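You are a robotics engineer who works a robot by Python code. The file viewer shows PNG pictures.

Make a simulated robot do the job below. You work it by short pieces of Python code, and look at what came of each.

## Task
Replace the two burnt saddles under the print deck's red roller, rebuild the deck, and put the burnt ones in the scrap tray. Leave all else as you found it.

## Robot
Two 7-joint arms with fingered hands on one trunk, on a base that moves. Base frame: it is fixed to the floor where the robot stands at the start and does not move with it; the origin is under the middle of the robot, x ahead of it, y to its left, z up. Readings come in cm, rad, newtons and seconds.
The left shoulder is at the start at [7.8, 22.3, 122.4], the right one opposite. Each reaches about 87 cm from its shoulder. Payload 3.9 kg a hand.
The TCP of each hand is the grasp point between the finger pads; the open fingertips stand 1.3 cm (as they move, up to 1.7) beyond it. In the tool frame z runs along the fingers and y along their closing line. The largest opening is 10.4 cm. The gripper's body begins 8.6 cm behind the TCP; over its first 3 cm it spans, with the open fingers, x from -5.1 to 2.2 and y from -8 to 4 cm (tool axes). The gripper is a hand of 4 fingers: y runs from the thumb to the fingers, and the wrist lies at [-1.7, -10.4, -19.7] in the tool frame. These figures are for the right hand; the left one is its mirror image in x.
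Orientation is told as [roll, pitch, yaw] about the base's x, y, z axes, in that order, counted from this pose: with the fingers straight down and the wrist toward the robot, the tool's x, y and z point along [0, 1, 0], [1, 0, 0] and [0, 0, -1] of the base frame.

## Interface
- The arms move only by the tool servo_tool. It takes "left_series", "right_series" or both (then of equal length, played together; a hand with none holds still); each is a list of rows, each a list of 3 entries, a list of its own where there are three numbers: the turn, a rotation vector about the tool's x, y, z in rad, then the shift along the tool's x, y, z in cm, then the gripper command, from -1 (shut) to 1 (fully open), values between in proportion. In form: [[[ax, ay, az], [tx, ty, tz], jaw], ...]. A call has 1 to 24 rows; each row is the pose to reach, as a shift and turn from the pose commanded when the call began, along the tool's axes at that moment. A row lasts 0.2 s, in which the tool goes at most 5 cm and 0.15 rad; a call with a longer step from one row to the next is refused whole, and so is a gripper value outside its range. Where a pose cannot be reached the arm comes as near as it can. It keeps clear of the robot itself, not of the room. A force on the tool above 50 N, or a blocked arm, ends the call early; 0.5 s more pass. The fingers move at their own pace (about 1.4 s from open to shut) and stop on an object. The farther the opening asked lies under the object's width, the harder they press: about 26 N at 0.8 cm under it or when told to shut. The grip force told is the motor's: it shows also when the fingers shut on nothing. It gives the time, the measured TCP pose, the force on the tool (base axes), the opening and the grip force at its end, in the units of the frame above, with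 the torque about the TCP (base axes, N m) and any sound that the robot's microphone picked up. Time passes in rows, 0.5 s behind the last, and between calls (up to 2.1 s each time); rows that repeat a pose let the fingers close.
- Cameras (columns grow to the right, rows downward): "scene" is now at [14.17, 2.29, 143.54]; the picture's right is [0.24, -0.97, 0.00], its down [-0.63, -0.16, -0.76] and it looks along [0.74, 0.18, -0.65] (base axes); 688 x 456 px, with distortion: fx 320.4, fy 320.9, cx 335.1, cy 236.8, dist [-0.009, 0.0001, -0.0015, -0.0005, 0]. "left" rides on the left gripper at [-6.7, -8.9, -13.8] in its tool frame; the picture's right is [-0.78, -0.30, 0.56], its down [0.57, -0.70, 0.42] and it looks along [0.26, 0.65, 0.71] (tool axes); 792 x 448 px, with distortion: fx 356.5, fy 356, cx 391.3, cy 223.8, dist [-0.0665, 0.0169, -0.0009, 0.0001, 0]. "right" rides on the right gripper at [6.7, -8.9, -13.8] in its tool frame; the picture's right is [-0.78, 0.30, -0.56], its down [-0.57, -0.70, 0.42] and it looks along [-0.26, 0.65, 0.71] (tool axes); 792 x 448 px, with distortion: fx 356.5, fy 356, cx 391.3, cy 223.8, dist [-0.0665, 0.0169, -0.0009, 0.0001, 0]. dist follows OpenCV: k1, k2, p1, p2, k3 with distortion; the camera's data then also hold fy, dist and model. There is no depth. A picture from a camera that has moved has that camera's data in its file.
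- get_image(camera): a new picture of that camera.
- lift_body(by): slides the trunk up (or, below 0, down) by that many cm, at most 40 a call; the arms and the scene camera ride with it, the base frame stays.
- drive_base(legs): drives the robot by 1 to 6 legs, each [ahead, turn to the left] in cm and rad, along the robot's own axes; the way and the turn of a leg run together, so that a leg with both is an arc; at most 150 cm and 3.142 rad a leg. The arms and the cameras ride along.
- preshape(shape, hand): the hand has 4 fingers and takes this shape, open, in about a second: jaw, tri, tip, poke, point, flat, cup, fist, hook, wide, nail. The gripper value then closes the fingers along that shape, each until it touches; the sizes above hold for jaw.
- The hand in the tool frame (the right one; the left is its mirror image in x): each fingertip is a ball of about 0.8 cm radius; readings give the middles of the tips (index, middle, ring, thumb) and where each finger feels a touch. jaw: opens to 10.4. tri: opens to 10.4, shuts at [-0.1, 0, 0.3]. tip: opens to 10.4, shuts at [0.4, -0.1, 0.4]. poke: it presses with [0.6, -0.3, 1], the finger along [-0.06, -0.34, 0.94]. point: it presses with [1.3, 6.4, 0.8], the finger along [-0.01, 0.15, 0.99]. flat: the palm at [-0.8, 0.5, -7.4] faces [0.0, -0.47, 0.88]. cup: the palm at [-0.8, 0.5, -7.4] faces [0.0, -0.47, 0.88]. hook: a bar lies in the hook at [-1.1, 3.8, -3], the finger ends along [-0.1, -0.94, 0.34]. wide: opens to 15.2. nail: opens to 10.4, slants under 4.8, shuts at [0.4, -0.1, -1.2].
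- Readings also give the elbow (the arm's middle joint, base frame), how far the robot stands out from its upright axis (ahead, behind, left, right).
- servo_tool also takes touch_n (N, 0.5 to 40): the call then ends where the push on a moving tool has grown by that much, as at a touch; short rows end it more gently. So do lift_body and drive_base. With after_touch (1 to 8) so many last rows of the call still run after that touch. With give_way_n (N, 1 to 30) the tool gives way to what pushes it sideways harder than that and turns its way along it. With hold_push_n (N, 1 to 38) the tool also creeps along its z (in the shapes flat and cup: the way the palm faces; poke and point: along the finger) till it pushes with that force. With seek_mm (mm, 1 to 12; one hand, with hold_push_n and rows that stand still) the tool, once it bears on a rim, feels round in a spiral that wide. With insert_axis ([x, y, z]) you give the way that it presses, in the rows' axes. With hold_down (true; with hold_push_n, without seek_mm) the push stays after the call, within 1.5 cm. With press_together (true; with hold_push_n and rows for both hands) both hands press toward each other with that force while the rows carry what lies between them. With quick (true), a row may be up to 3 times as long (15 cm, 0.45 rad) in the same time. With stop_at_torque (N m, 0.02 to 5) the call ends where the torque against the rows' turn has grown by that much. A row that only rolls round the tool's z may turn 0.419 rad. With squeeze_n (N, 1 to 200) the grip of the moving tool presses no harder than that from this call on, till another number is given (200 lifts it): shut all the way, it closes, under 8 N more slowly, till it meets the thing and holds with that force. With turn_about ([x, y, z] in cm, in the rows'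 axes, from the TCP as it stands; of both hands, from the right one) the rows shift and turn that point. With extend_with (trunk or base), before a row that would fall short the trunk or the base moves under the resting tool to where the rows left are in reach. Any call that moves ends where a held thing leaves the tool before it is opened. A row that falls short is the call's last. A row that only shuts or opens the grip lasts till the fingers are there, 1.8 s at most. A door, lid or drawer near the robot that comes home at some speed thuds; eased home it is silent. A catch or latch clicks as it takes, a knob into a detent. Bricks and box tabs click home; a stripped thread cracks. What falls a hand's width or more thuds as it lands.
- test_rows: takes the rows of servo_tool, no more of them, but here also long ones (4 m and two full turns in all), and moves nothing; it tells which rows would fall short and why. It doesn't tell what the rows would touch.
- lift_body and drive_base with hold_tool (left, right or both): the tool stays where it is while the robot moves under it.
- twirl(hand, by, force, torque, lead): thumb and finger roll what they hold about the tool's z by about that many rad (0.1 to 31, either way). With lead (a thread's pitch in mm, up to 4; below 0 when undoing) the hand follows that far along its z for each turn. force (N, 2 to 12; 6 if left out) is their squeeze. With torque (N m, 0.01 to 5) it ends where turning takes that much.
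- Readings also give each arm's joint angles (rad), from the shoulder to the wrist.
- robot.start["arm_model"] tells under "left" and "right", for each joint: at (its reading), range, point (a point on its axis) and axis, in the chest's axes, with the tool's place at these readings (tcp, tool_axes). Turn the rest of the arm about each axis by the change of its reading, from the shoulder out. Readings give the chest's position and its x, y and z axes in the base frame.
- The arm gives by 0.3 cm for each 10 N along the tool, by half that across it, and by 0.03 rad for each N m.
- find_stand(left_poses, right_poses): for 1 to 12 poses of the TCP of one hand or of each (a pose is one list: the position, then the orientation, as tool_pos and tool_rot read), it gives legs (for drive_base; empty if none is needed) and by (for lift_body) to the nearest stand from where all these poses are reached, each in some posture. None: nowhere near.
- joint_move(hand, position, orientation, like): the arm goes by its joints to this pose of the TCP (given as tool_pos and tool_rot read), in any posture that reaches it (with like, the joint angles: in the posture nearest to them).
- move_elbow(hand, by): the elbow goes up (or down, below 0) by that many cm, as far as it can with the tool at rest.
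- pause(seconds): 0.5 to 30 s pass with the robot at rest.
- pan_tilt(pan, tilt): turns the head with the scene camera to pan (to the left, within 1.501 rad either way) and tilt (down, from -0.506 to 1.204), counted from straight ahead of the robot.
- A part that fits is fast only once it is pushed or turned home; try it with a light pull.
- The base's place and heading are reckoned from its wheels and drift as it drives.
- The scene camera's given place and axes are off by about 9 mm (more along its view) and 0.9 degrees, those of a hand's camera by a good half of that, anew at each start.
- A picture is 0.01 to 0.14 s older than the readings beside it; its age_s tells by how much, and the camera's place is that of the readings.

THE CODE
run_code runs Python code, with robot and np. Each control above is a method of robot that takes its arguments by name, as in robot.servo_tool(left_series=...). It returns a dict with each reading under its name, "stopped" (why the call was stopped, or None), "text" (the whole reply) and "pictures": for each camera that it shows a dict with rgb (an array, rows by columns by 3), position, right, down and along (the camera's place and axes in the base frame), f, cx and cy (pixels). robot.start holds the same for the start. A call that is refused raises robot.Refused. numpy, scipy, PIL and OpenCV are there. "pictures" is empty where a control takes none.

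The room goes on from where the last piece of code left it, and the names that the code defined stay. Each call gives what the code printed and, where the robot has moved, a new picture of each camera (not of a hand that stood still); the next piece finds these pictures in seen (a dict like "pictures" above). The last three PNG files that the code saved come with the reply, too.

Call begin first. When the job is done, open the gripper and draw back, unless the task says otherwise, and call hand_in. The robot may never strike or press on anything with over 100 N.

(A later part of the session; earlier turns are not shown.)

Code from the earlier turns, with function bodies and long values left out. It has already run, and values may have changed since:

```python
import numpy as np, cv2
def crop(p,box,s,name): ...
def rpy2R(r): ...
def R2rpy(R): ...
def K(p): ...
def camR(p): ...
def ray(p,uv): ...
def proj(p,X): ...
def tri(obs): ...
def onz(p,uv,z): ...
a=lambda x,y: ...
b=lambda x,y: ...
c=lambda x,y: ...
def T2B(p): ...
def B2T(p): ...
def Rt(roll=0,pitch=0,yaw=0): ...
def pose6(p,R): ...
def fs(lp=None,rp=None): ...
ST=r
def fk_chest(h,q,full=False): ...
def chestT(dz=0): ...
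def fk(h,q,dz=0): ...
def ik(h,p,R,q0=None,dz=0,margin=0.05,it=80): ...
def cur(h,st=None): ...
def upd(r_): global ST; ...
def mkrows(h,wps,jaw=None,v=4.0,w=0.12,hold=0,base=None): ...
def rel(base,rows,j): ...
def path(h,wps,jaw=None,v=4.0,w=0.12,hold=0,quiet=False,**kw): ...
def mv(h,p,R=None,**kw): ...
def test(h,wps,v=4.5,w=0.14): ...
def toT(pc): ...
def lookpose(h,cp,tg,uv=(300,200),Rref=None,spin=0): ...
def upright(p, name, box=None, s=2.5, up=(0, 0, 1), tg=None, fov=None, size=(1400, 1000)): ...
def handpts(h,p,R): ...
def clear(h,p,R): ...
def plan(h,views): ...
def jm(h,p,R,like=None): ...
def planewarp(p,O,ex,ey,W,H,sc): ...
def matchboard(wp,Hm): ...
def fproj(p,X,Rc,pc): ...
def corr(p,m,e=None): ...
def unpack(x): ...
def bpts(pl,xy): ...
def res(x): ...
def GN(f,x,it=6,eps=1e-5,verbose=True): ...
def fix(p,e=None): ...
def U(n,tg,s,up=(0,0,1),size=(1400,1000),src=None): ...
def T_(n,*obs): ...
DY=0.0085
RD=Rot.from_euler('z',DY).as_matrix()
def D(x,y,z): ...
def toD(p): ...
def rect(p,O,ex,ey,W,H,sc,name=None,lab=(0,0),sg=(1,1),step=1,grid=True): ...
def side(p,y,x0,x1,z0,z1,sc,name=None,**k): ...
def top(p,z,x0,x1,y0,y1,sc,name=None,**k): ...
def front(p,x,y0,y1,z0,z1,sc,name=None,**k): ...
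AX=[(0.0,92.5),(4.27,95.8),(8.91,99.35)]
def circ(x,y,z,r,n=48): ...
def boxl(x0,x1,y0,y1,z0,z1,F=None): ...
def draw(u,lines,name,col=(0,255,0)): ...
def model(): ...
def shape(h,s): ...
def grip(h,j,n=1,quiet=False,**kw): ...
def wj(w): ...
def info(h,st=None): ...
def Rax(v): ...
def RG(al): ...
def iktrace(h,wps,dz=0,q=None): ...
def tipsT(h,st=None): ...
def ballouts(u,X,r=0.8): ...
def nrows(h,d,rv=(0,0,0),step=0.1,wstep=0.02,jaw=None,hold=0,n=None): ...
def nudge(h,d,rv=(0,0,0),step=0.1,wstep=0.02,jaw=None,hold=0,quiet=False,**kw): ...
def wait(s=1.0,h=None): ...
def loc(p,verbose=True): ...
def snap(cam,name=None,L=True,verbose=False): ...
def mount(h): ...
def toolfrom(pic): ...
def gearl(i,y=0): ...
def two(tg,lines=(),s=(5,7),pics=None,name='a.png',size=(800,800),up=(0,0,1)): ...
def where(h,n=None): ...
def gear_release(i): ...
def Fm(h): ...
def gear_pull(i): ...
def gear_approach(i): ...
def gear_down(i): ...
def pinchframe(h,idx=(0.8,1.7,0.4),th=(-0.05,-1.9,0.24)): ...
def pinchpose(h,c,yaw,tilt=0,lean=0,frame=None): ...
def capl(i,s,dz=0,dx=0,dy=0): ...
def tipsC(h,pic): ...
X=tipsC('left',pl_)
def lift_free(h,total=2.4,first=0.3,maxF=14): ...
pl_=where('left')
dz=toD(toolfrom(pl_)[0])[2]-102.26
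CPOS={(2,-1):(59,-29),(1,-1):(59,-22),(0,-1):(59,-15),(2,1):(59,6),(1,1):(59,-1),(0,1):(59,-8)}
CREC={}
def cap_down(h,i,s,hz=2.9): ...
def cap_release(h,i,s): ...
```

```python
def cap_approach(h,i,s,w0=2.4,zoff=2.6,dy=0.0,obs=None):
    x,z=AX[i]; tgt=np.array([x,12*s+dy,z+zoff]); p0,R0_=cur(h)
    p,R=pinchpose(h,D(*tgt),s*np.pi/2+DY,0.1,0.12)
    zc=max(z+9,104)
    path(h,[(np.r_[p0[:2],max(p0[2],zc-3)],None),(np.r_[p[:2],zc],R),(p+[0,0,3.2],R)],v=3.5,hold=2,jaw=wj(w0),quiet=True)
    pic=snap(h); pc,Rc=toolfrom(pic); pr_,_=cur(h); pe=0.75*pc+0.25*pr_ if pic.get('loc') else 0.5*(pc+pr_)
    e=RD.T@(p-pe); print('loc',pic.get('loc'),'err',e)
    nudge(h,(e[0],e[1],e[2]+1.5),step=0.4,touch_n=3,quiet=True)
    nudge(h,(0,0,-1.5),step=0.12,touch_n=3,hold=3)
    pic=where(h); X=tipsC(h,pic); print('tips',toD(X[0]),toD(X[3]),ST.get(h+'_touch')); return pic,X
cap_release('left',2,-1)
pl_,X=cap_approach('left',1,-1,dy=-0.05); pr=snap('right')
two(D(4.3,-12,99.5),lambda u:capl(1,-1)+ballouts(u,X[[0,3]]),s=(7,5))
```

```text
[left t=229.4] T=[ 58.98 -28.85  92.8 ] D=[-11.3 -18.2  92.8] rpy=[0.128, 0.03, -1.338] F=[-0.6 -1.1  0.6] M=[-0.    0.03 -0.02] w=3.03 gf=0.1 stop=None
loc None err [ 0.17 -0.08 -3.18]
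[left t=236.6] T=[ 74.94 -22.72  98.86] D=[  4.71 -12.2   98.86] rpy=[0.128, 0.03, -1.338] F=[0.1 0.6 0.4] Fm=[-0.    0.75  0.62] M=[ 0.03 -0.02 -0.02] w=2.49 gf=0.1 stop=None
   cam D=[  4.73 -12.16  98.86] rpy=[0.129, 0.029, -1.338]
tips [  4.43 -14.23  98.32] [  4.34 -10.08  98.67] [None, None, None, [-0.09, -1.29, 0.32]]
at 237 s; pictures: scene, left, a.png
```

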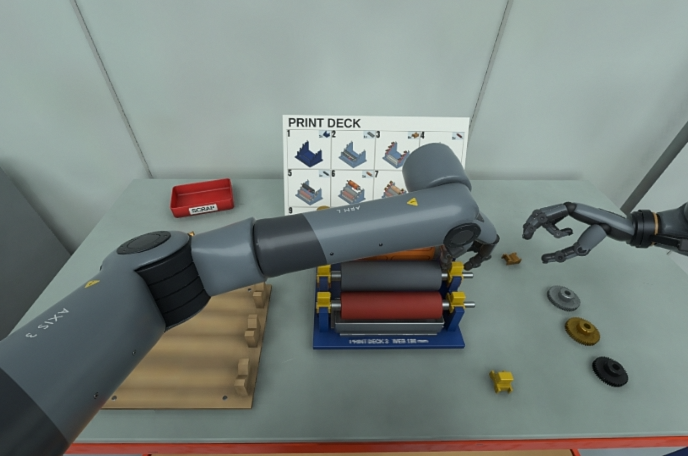

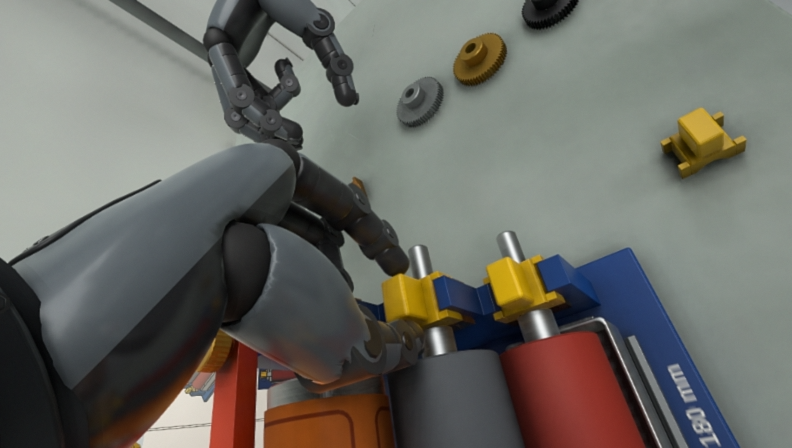

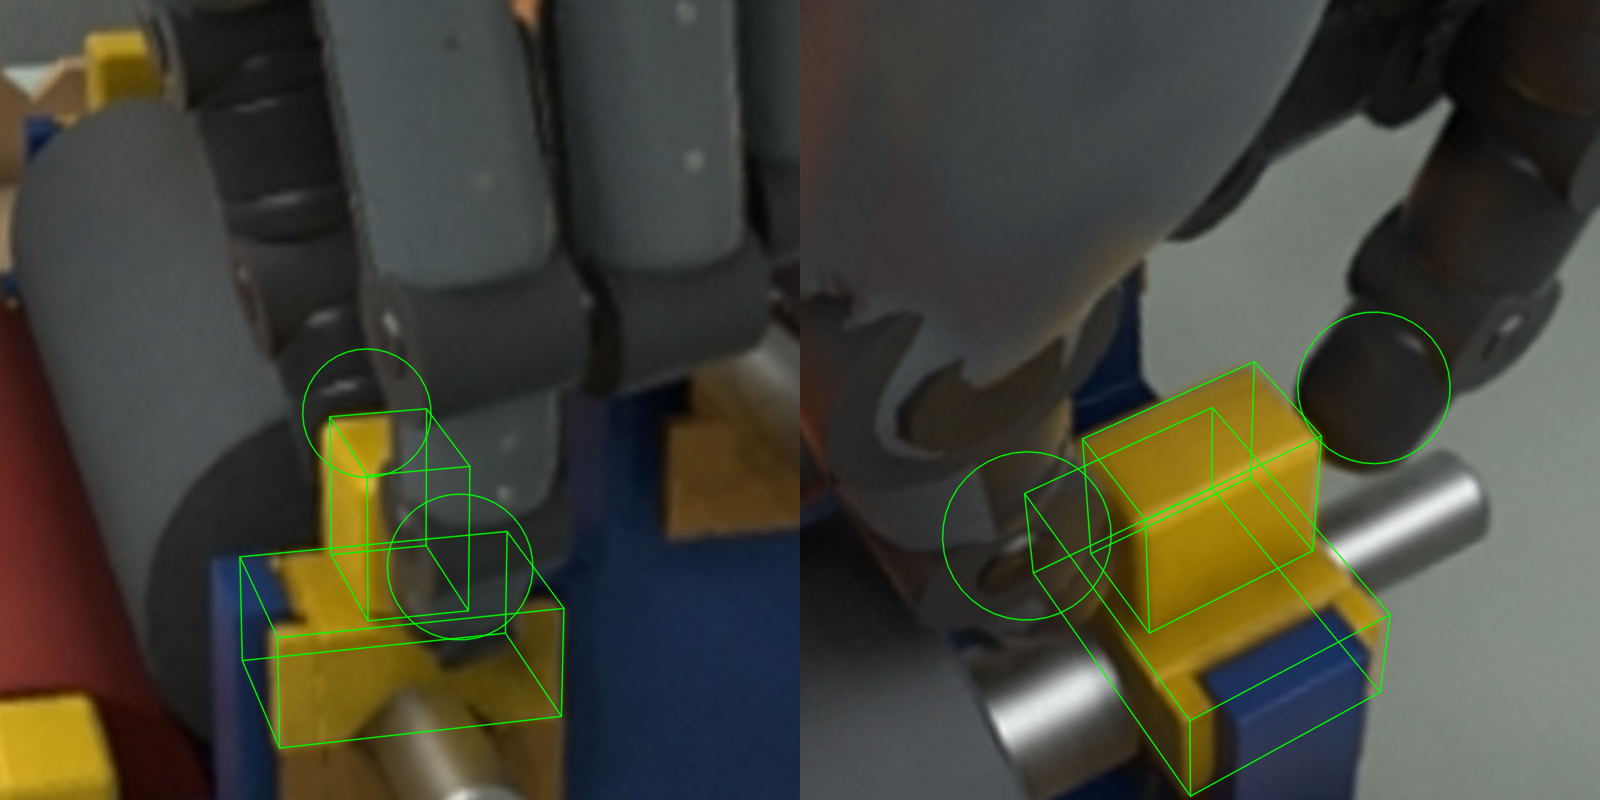

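```python
nudge('left',(-0.1,0.08,-0.17),step=0.07,touch_n=3,hold=2)
grip('left',-1,n=5,squeeze_n=16); print(ST.get('left_touch')); z0=cur('left')[0][2]
lift_free('left',3.0)
pl_=where('left'); pr=snap('right'); dz=cur('left')[0][2]-z0; print(ST['left_touch'])
two(D(4.3,-12,101),lambda u:capl(1,-1,dz),s=(6,4.5))
```

```text
[left t=238.0] T=[ 74.96 -22.66  98.62] D=[  4.72 -12.14  98.62] rpy=[0.128, 0.03, -1.338] F=[ 0.1  1.  -0.4] Fm=[0.26 1.36 0.67] M=[0.03 0.   0.  ] w=2.58 gf=0.1 stop=None
[left t=239.9] T=[ 74.92 -22.77  98.62] D=[  4.69 -12.25  98.62] rpy=[0.129, 0.028, -1.336] F=[-1.1 -1.   1.2] Fm=[-0.38 -0.2   0.48] M=[-0.02 -0.01  0.09] w=1.53 gf=16.1 stop=None
   tips [[-0.77, 1.16, 0.36], [1.1, -0.32, -5.48], [2.98, -0.64, -6.35], [0.12, -1.91, 0.25]]
[[-0.76, 0.77, 0.36], None, None, [0.03, -1.41, 0.2]]
[left t=241.5] T=[ 74.92 -22.75  98.76] D=[  4.69 -12.23  98.76] rpy=[0.129, 0.028, -1.336] F=[ 0.4 -2.2 -2.9] Fm=[ 0.21 -2.04 -2.52] M=[-0.03 -0.01  0.04] w=1.54 gf=15.6 stop=None
[left t=243.2] T=[ 75.01 -22.73  99.12] D=[  4.77 -12.22  99.12] rpy=[0.129, 0.03, -1.336] F=[ 0.2  0.6 -0.6] Fm=[ 0.1   0.23 -0.77] M=[0.01 0.01 0.04] w=1.45 gf=15.9 stop=None
[left t=247.4] T=[ 74.86 -22.6  102.29] D=[  4.63 -12.08 102.29] rpy=[0.13, 0.03, -1.336] F=[ 0.5  0.1 -0.1] Fm=[0.41 0.08 0.08] M=[-0.01  0.02  0.  ] w=1.57 gf=15.7 stop=None
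   cam D=[  4.61 -12.12 102.16] rpy=[0.129, 0.03, -1.338]
[[-0.69, 0.79, 0.4], None, None, [-0.08, -1.29, 0.2]]
at 247 s; pictures: scene, left, a.png
```

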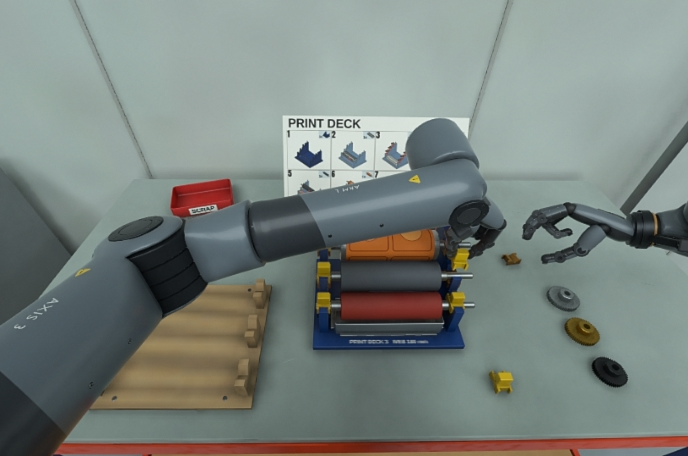

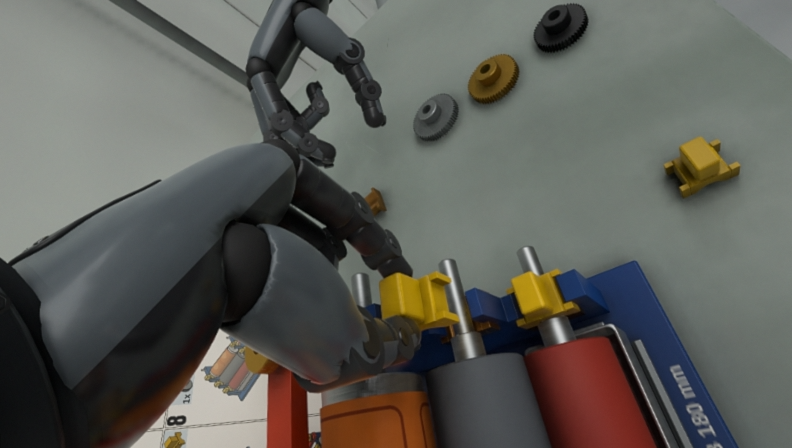

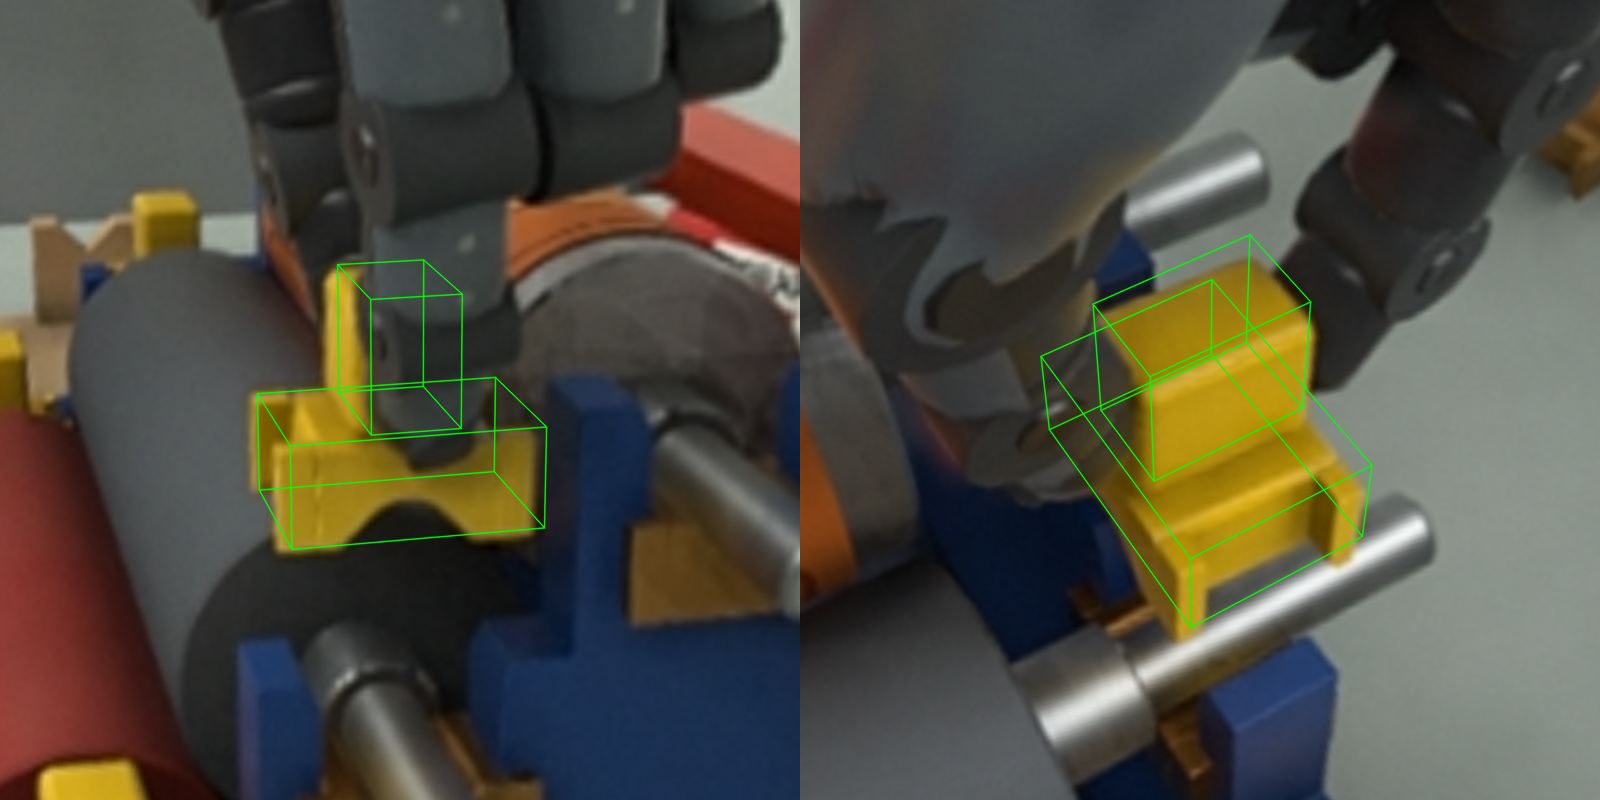

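```python
def cap_down(h,i,s,hz=2.9):
    p0,R=cur(h); x,y=CPOS[(i,s)]; zc=max(p0[2]+1,100)
    path(h,[(p0+[0,0,1],None),((x+2,y,zc),None),((x,y,93),None),((x,y,86.0+hz+0.7),None)],v=3,hold=2,quiet=True)
    nudge(h,(0,0,-1.4),step=0.07,touch_n=2); wait(0.6,h)
cap_down('left',1,-1)
assert Fm('left')[2]>0.4
cap_release('left',1,-1)
pl_,X=cap_approach('left',0,-1,w0=2.6,zoff=2.5); pr=snap('right')
two(D(0,-12,96),lambda u:capl(0,-1)+ballouts(u,X[[0,3]]),s=(7,5))
```

```text
>> stopped in row 14 (left hand): the force on the tool changed by as much as was asked; the commanded pose now lies on the row's line, as far along as the tool got
[left t=253.7] T=[ 59.04 -22.28  88.68] D=[-11.19 -11.63  88.68] rpy=[0.13, 0.03, -1.336] F=[-0.2 -0.3  0.7] M=[-0.02  0.01 -0.03] w=1.54 gf=15.5 stop=stopped in row 14 (left hand): the force on the tool changed by as much as was asked; the commanded pose now lies on the row's line, as far along as the tool got
[left t=254.3] T=[ 59.04 -22.29  88.68] D=[-11.19 -11.64  88.68] rpy=[0.13, 0.03, -1.336] F=[-0.6  1.   1.6] Fm=[ 0.15 -0.06  0.97] M=[-0.03 -0.01 -0.01] w=1.54 gf=15.8 stop=None
[left t=257.5] T=[ 59.   -22.04  92.75] D=[-11.23 -11.39  92.75] rpy=[0.13, 0.03, -1.336] F=[-0.2 -1.1 -0.2] M=[ 0.   -0.03  0.04] w=2.95 gf=0.0 stop=None
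loc None err [-0.07  0.03 -3.12]
[left t=264.9] T=[ 70.45 -22.6   95.38] D=[  0.22 -12.04  95.38] rpy=[0.13, 0.03, -1.336] F=[-0.1 -0.3  1. ] Fm=[-0.12 -0.3   0.39] M=[0.   0.   0.01] w=2.53 gf=0.1 stop=None
   cam D=[  0.37 -12.09  95.35] rpy=[0.131, 0.031, -1.337]
tips [  0.01 -14.06  94.86] [ -0.1  -10.    95.13] [None, None, None, [0.16, -2.94, 0.41]]
at 265 s; pictures: scene, left, a.png
```

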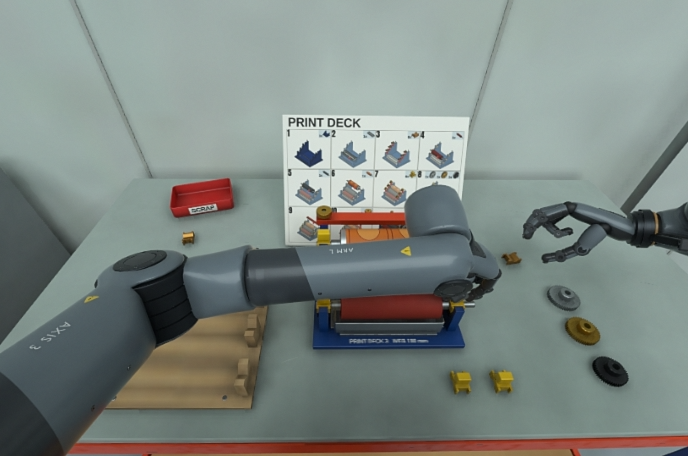

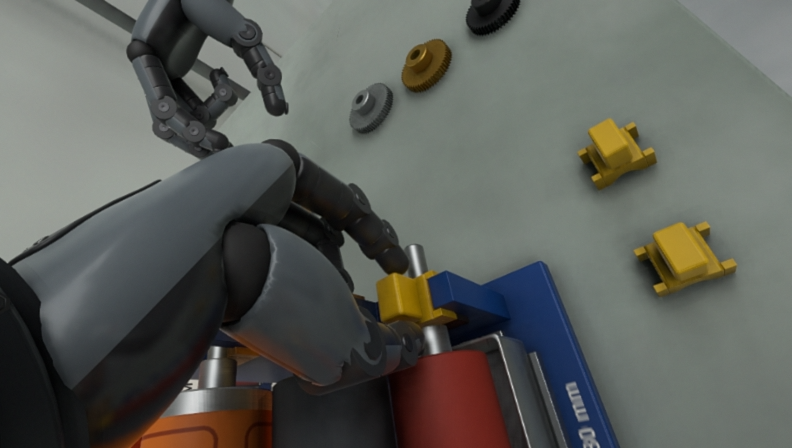

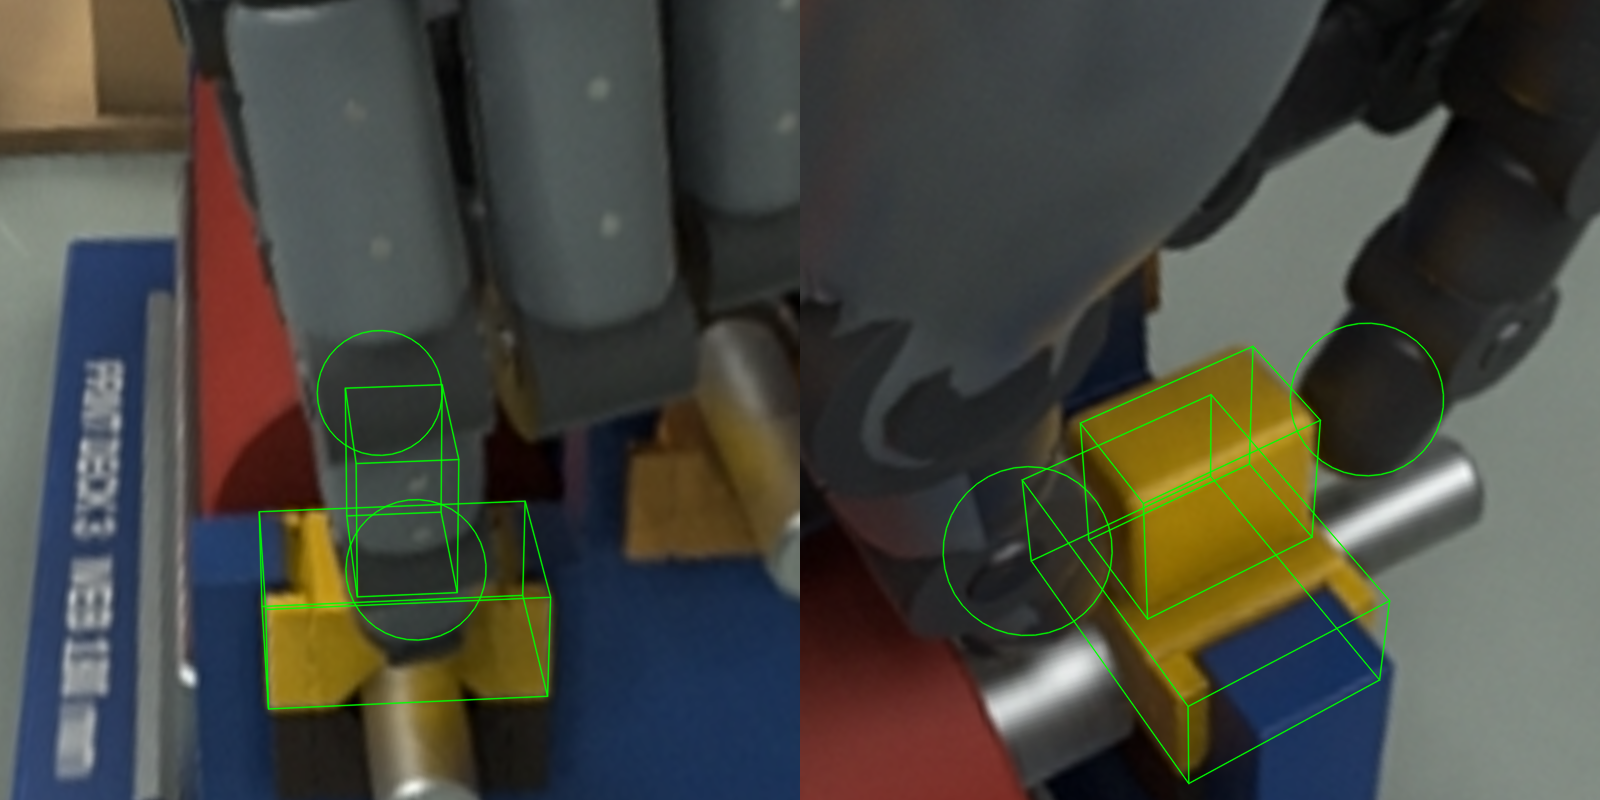

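```python
nudge('left',(0.08,0,0),hold=1,quiet=True)
grip('left',-1,n=5,squeeze_n=16); print(ST.get('left_touch')); z0=cur('left')[0][2]
assert lift_free('left',3.0)
pl_=where('left'); pr=snap('right'); dz=cur('left')[0][2]-z0; print(ST['left_touch'])
two(D(0,-12,98),lambda u:capl(0,-1,dz),s=(6,4.5))
assert ST['left_grip_width']>1.2
cap_down('left',0,-1)
```

```text
[left t=267.6] T=[ 70.73 -22.62  95.44] D=[  0.5  -12.06  95.44] rpy=[0.128, 0.028, -1.335] F=[-0.8 -0.3 -0.2] Fm=[-0.45 -0.02  0.16] M=[-0.05  0.    0.08] w=1.52 gf=16.1 stop=None
   tips [[-0.77, 1.52, 0.49], [1.07, -0.26, -5.64], [3.0, -0.65, -6.23], [0.04, -1.72, 0.38]]
[[-0.68, 1.08, 0.4], None, None, [-0.1, -1.1, 0.29]]
[left t=269.2] T=[ 70.83 -22.67  95.66] D=[  0.6  -12.11  95.66] rpy=[0.128, 0.03, -1.335] F=[-0.7  0.9 -2.3] Fm=[-0.4  -0.02 -1.57] M=[-0.03  0.01  0.03] w=1.44 gf=16.0 stop=None
[left t=270.8] T=[ 70.61 -22.61  95.99] D=[  0.38 -12.06  95.99] rpy=[0.13, 0.032, -1.338] F=[ 0.5  0.6 -0.3] Fm=[0.17 0.69 0.04] M=[ 0.01  0.01 -0.01] w=1.39 gf=16.0 stop=None
[left t=274.8] T=[ 70.71 -22.66  98.96] D=[  0.48 -12.11  98.96] rpy=[0.13, 0.032, -1.338] F=[ 0.1 -0.1 -0.1] Fm=[ 0.22  0.32 -0.05] M=[ 0.01 -0.   -0.01] w=1.42 gf=15.9 stop=None
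   cam D=[  0.6  -12.09  99.09] rpy=[0.13, 0.03, -1.337]
[[-0.73, 1.01, 0.39], None, None, [-0.3, -1.06, 0.35]]
   >> stopped in row 13 (left hand): the force on the tool changed by as much as was asked; the commanded pose now lies on the row's line, as far along as the tool got
[left t=280.6] T=[ 58.94 -14.91  88.82] D=[-11.23  -4.25  88.82] rpy=[0.13, 0.032, -1.338] F=[1.4 0.1 1. ] M=[ 0.03  0.02 -0.03] w=1.48 gf=15.5 stop=stopped in row 13 (left hand): the force on the tool changed by as much as was asked; the commanded pose now lies on the row's line, as far along as the tool got
[left t=281.2] T=[ 58.94 -14.91  88.82] D=[-11.23  -4.25  88.82] rpy=[0.13, 0.032, -1.338] F=[-1.1 -0.5  1.2] Fm=[-0.28  0.09  0.81] M=[-0.02  0.05  0.02] w=1.48 gf=16.5 stop=None
at 281 s; pictures: scene, left, a.png
```

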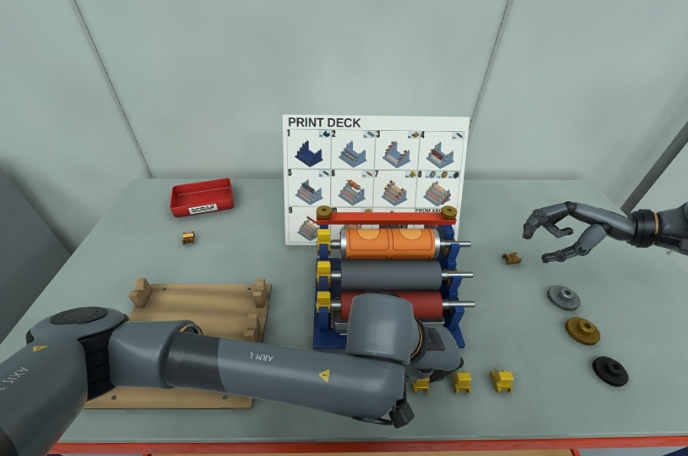

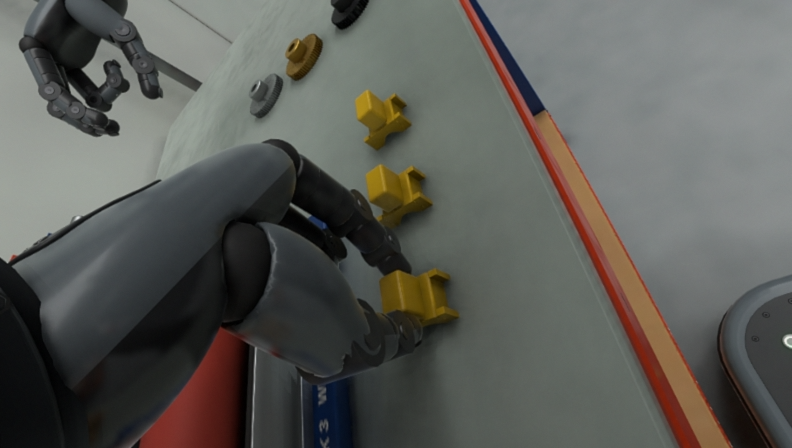

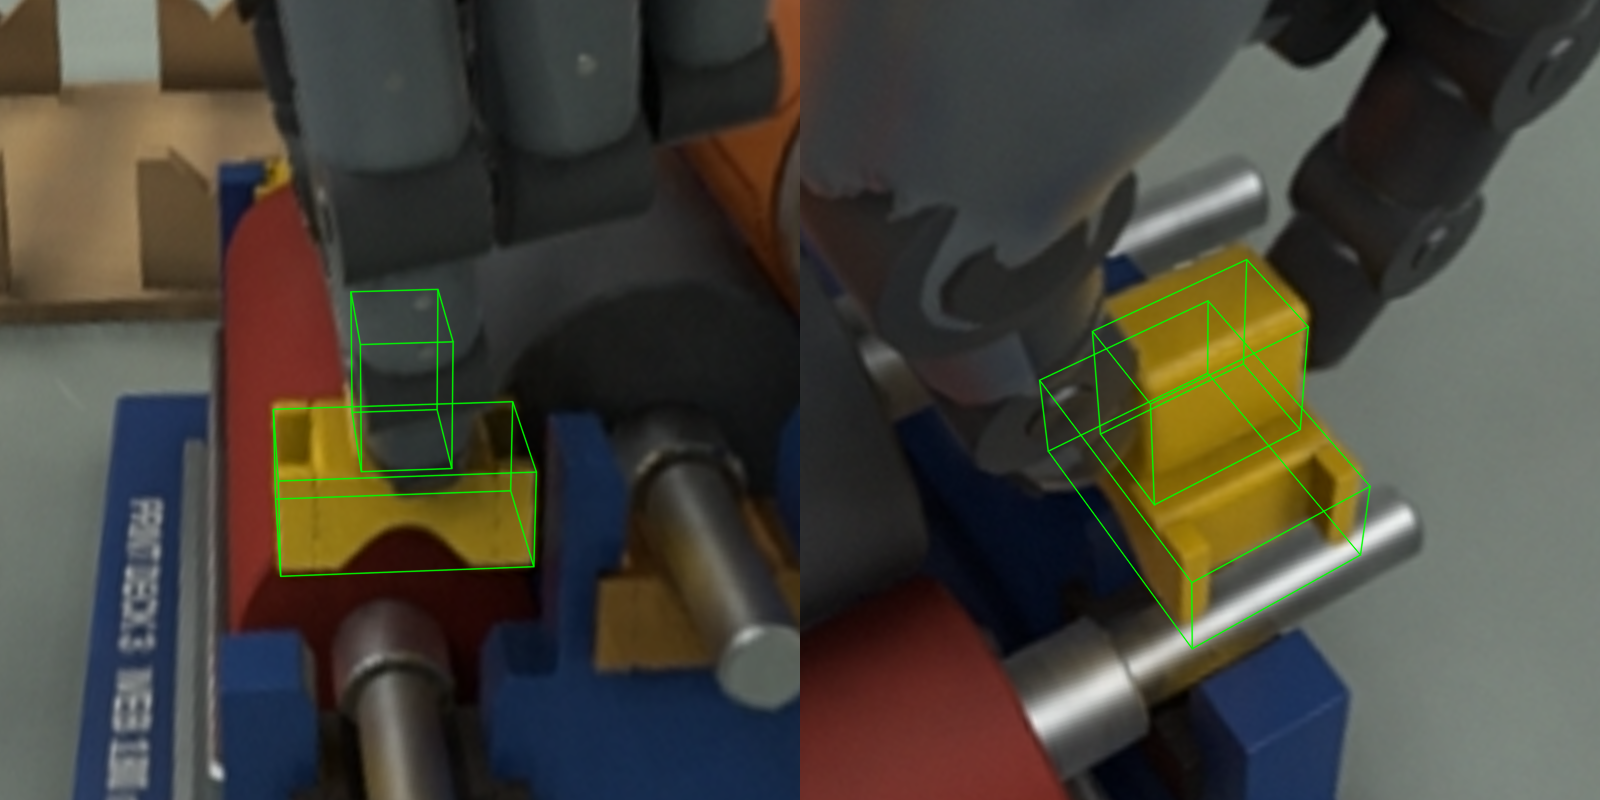

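```python
cap_release('left',0,-1)
pO,RO=lookpose('left',D(-3,39,111),D(6,12,98),(560,220),spin=0.3); print(pO,R2rpy(RO),clear('left',pO,RO))
W=[((61,-15,106),None),((70,10,110),Rt(0,0,-0.9)),(pO+[0,2,5],RO),(pO,RO)]
test('left',W); path('left',W,v=3.5); print(B2T(ST['left_elbow']),ST['left_joint angles'])
shape('right','tip'); grip('right',wj(2.4),n=2,quiet=True)
p,R=pinchpose('right',D(8.91,12,110),np.pi/2+DY,0.1,0.12)
W=[((78,-36,112),Rt(0.2,-0.1,0.7)),((76,-15,114),R),(p,R)]
test('right',W)
```

```text
[left t=284.3] T=[ 58.88 -14.91  92.96] D=[-11.28  -4.26  92.96] rpy=[0.13, 0.032, -1.338] F=[-0.6  0.4 -0.4] M=[ 0.01 -0.01  0.02] w=2.67 gf=0.1 stop=None
[ 77.71  18.91 101.08] [-0.6  -0.43 -0.55] 3.3
every row is in reach
left fingertips at the last pose, as now bent (base frame): [[71.1, 38.2, 101.9], [68.9, 43.5, 103.6], [69.3, 45.5, 103.0], [67.6, 40.0, 99.6]]
[left t=289.0] T=[ 77.97  19.03 100.62] D=[  8.09  29.53 100.62] rpy=[-0.608, -0.434, -0.551] F=[-0.4  0.5  0.6] M=[0.   0.01 0.04] w=2.67 gf=0.1 stop=None
[ 37.02  44.29 103.14] [0.18, 0.88, -0.026, 1.934, 1.758, -0.979, -0.199]
right tip [[1.18, 5.66, 0.32], [-1.09, -0.25, -4.48], [-3.01, -0.67, -5.33], [0.02, -5.97, 0.15]] 9.95
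every row is in reach
right fingertips at the last pose, as now bent (base frame): [[74.8, 25.0, 109.7], [76.2, 23.1, 115.0], [78.0, 23.0, 116.0], [75.7, 21.4, 110.1]]
at 292 s; pictures: scene, right, left
```

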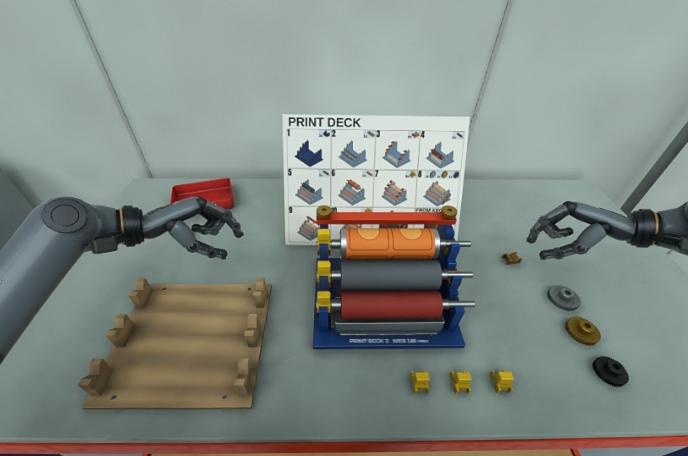

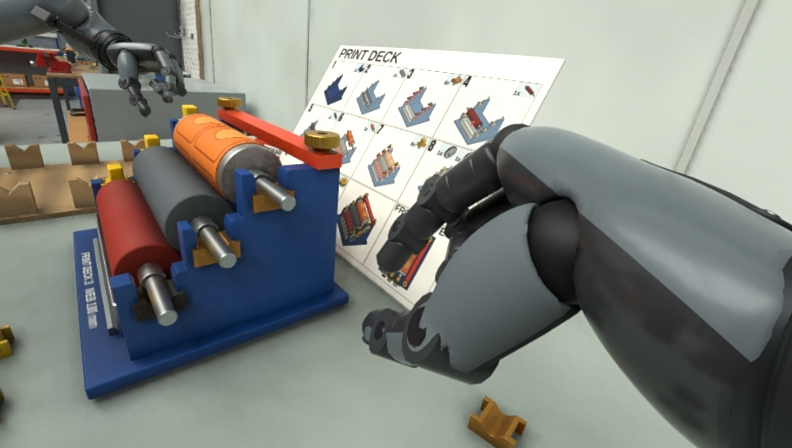

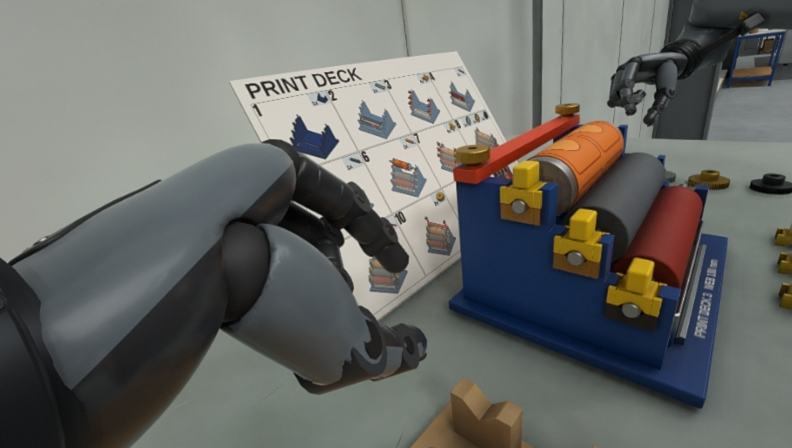

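```python
path('right',W,v=3.5); print(B2T(ST['right_elbow']),ST['right_joint angles'])
pr,X=cap_approach('right',2,1,w0=2.4,zoff=2.65); pl_=snap('left',verbose=True)
two(D(8.9,12,103),lambda u:capl(2,1)+ballouts(u,X[[0,3]]),s=(5,7))
```

```text
[right t=295.8] T=[ 79.35   1.57 110.34] D=[  9.33  12.05 110.34] rpy=[-0.132, 0.029, 1.353] F=[-0.9 -0.5 -0.6] M=[ 0.01 -0.    0.02] w=2.53 gf=0.0 stop=None
[ 56.98 -33.99 116.85] [1.168, 0.707, -0.745, 1.812, 1.403, -1.361, -0.192]
loc True err [ 0.13 -0.05 -3.03]
[right t=301.6] T=[ 79.27   1.47 102.49] D=[  9.25  11.95 102.49] rpy=[-0.132, 0.027, 1.353] F=[ 0.4 -0.2  0. ] Fm=[ 0.31  0.17 -0.17] M=[-0.   -0.01 -0.01] w=2.53 gf=0.1 stop=None
   cam* D=[  9.16  12.01 102.4 ] rpy=[-0.132, 0.028, 1.356]
tips [  8.76  14.01 101.83] [  8.65   9.93 102.22] None
  loc left: n=76 rms=0.07 shift=[ 0.05 -0.01  0.16] rot=[-0.0, 0.0004, -0.0004]
at 302 s; pictures: scene, right, a.png
```

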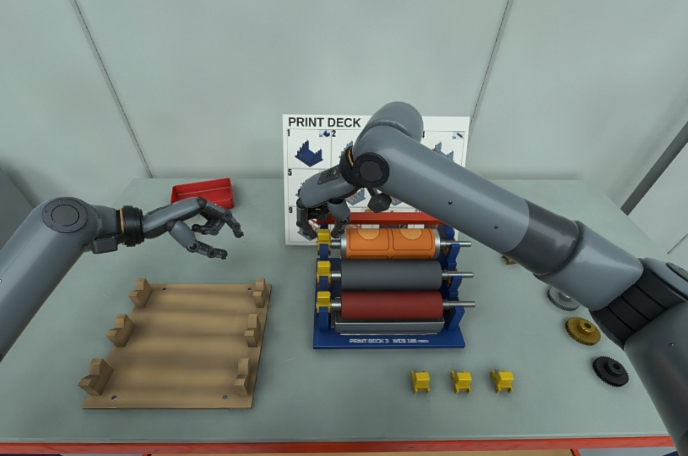

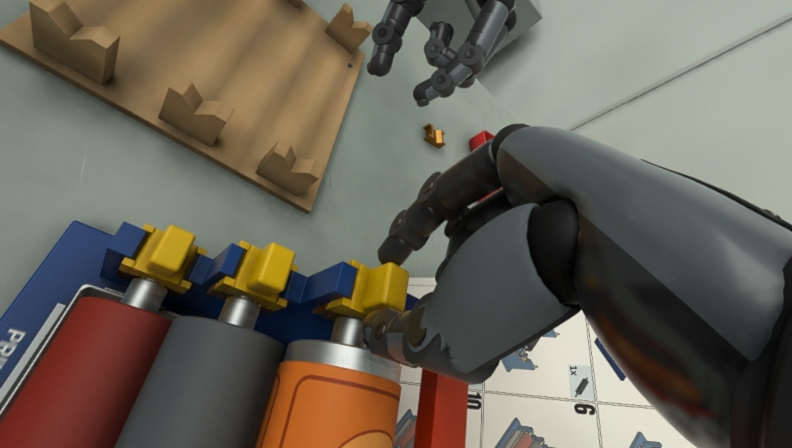

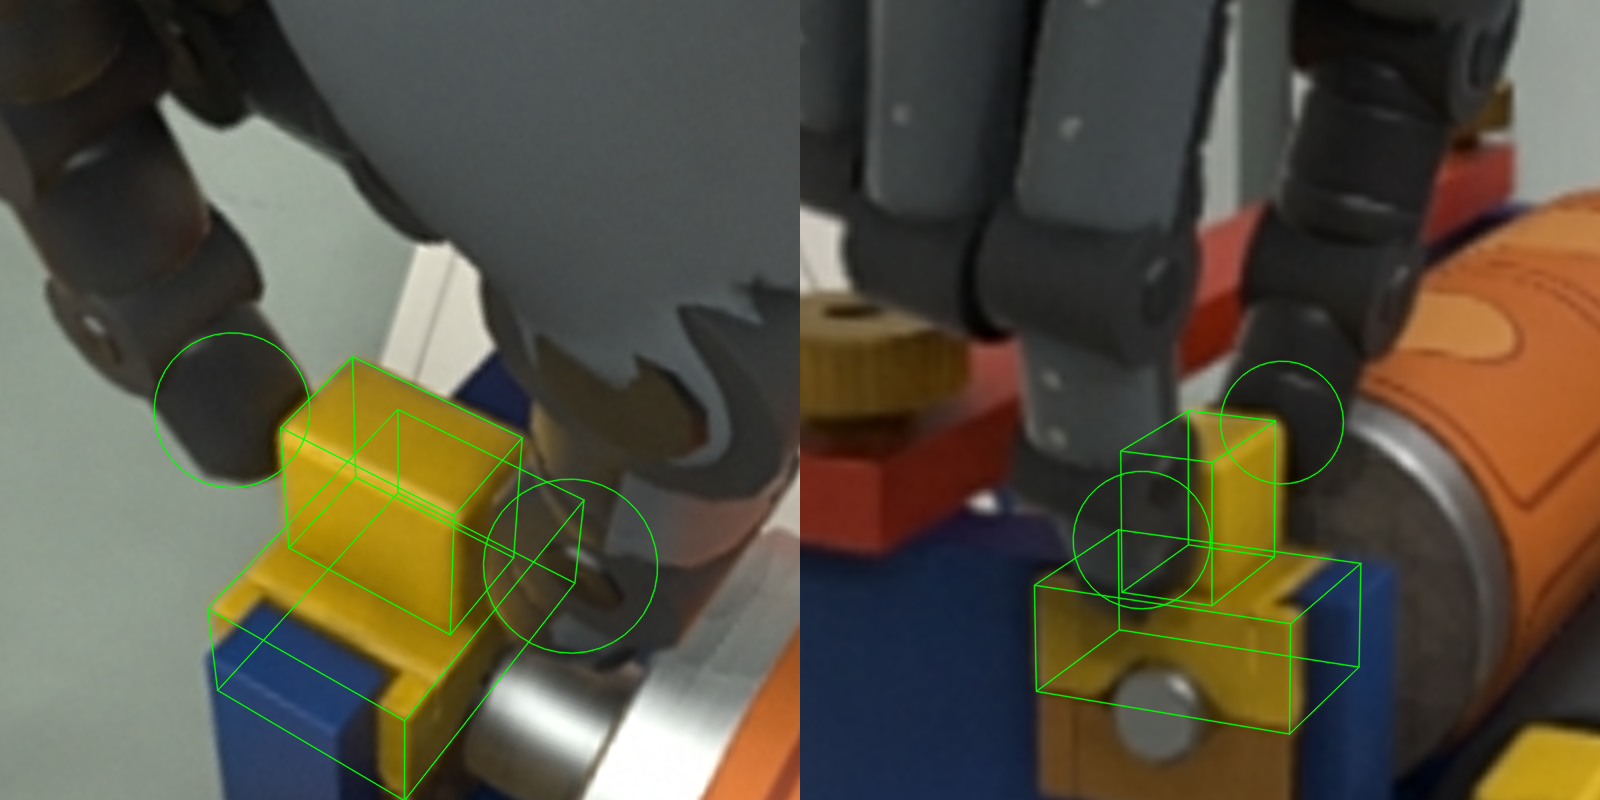

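```python
def cap_take(h,i,s,adj=(0,0,0)):
    if np.linalg.norm(adj)>0: nudge(h,adj,step=0.07,touch_n=3,hold=2,quiet=True)
    grip(h,-1,n=5,squeeze_n=16); print(ST.get(h+'_touch')); z0=cur(h)[0][2]
    assert ST[h+'_grip_width']>1.2
    assert lift_free(h,3.0)
    o='left' if h=='right' else 'right'
    a_=snap(h); b_=snap(o); dz=cur(h)[0][2]-z0; print(ST[h+'_touch'])
    two(D(AX[i][0],12*s,AX[i][1]+5),capl(i,s,dz),s=(4.5,6),pics=(a_,b_),name=f'take{i}.png')
    assert ST[h+'_grip_width']>1.2
    cap_down(h,i,s)
    assert Fm(h)[2]>0.4
    cap_release(h,i,s)
cap_take('right',2,1,(0.13,0,-0.1))
pr,X=cap_approach('right',1,1,w0=2.5,zoff=2.55); pl_=snap('left',verbose=True)
two(D(4.3,12,99.5),lambda u:capl(1,1)+ballouts(u,X[[0,3]]),s=(5,7))
```

```text
>> heard: pop
[right t=304.6] T=[ 79.39   1.6  102.21] D=[  9.37  12.08 102.21] rpy=[-0.132, 0.027, 1.352] F=[-0.4 -1.2  0.4] Fm=[-0.34  0.09  0.14] M=[ 0.05  0.02 -0.06] w=2.02 gf=15.9 stop=None
   tips [[0.8, 1.53, 0.41], [-1.1, -0.19, -5.55], [-2.99, -0.66, -6.23], [-0.12, -1.64, 0.31]]
[[0.71, 1.05, 0.35], None, None, [-0.07, -1.12, 0.2]]
[right t=306.2] T=[ 79.37   1.46 102.58] D=[  9.34  11.94 102.58] rpy=[-0.132, 0.027, 1.353] F=[-0.5  1.6 -0.7] Fm=[-0.35  1.   -0.75] M=[ 0.05  0.02 -0.01] w=1.92 gf=15.5 stop=None
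[right t=307.8] T=[ 79.38   1.36 102.86] D=[  9.35  11.84 102.86] rpy=[-0.134, 0.027, 1.353] F=[ 0.4 -0.  -0.2] Fm=[ 0.04  0.58 -0.29] M=[-0.01  0.   -0.01] w=1.92 gf=15.8 stop=None
[right t=311.8] T=[ 79.37   1.51 106.01] D=[  9.34  11.99 106.01] rpy=[-0.132, 0.027, 1.353] F=[ 0.8 -0.1 -0.1] Fm=[-0.16 -0.12 -0.19] M=[ 0.02 -0.01  0.  ] w=1.92 gf=16.1 stop=None
[[0.7, 0.98, 0.33], None, None, [0.08, -1.11, 0.14]]
   >> stopped in row 16 (right hand): the force on the tool changed by as much as was asked; the commanded pose now lies on the row's line, as far along as the tool got
[right t=319.0] T=[58.97  5.89 88.86] D=[-11.01  16.55  88.86] rpy=[-0.127, 0.03, 1.354] F=[0.1 0.7 1.3] M=[ 0.02  0.   -0.02] w=1.85 gf=16.3 stop=stopped in row 16 (right hand): the force on the tool changed by as much as was asked; the commanded pose now lies on the row's line, as far along as the tool got
[right t=319.6] T=[58.98  5.9  88.86] D=[-11.01  16.56  88.86] rpy=[-0.127, 0.03, 1.354] F=[-0.6 -0.2  0.6] Fm=[-0.05  0.22  0.87] M=[-0.02 -0.03 -0.04] w=1.85 gf=15.7 stop=None
[right t=322.8] T=[58.93  5.86 92.71] D=[-11.06  16.52  92.71] rpy=[-0.129, 0.027, 1.354] F=[-0.1 -0.2 -0.8] M=[-0.   -0.01 -0.01] w=3.06 gf=0.0 stop=None
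loc True err [-0.06 -0.08 -3.27]
[right t=329.9] T=[74.69  1.54 98.48] D=[ 4.67 12.06 98.48] rpy=[-0.128, 0.027, 1.354] F=[0.  0.5 0.7] Fm=[-0.08 -0.13  0.05] M=[-0.03 -0.    0.01] w=2.39 gf=0.1 stop=None
   cam D=[ 4.68 12.03 98.56] rpy=[-0.128, 0.03, 1.353]
tips [ 4.42 13.99 97.99] [ 4.31 10.06 98.35] None
  loc left: n=94 rms=0.07 shift=[ 0.06 -0.    0.16] rot=[0.0001, 0.0005, -0.0003]
at 330 s; pictures: scene, right, take2.png, a.png
```

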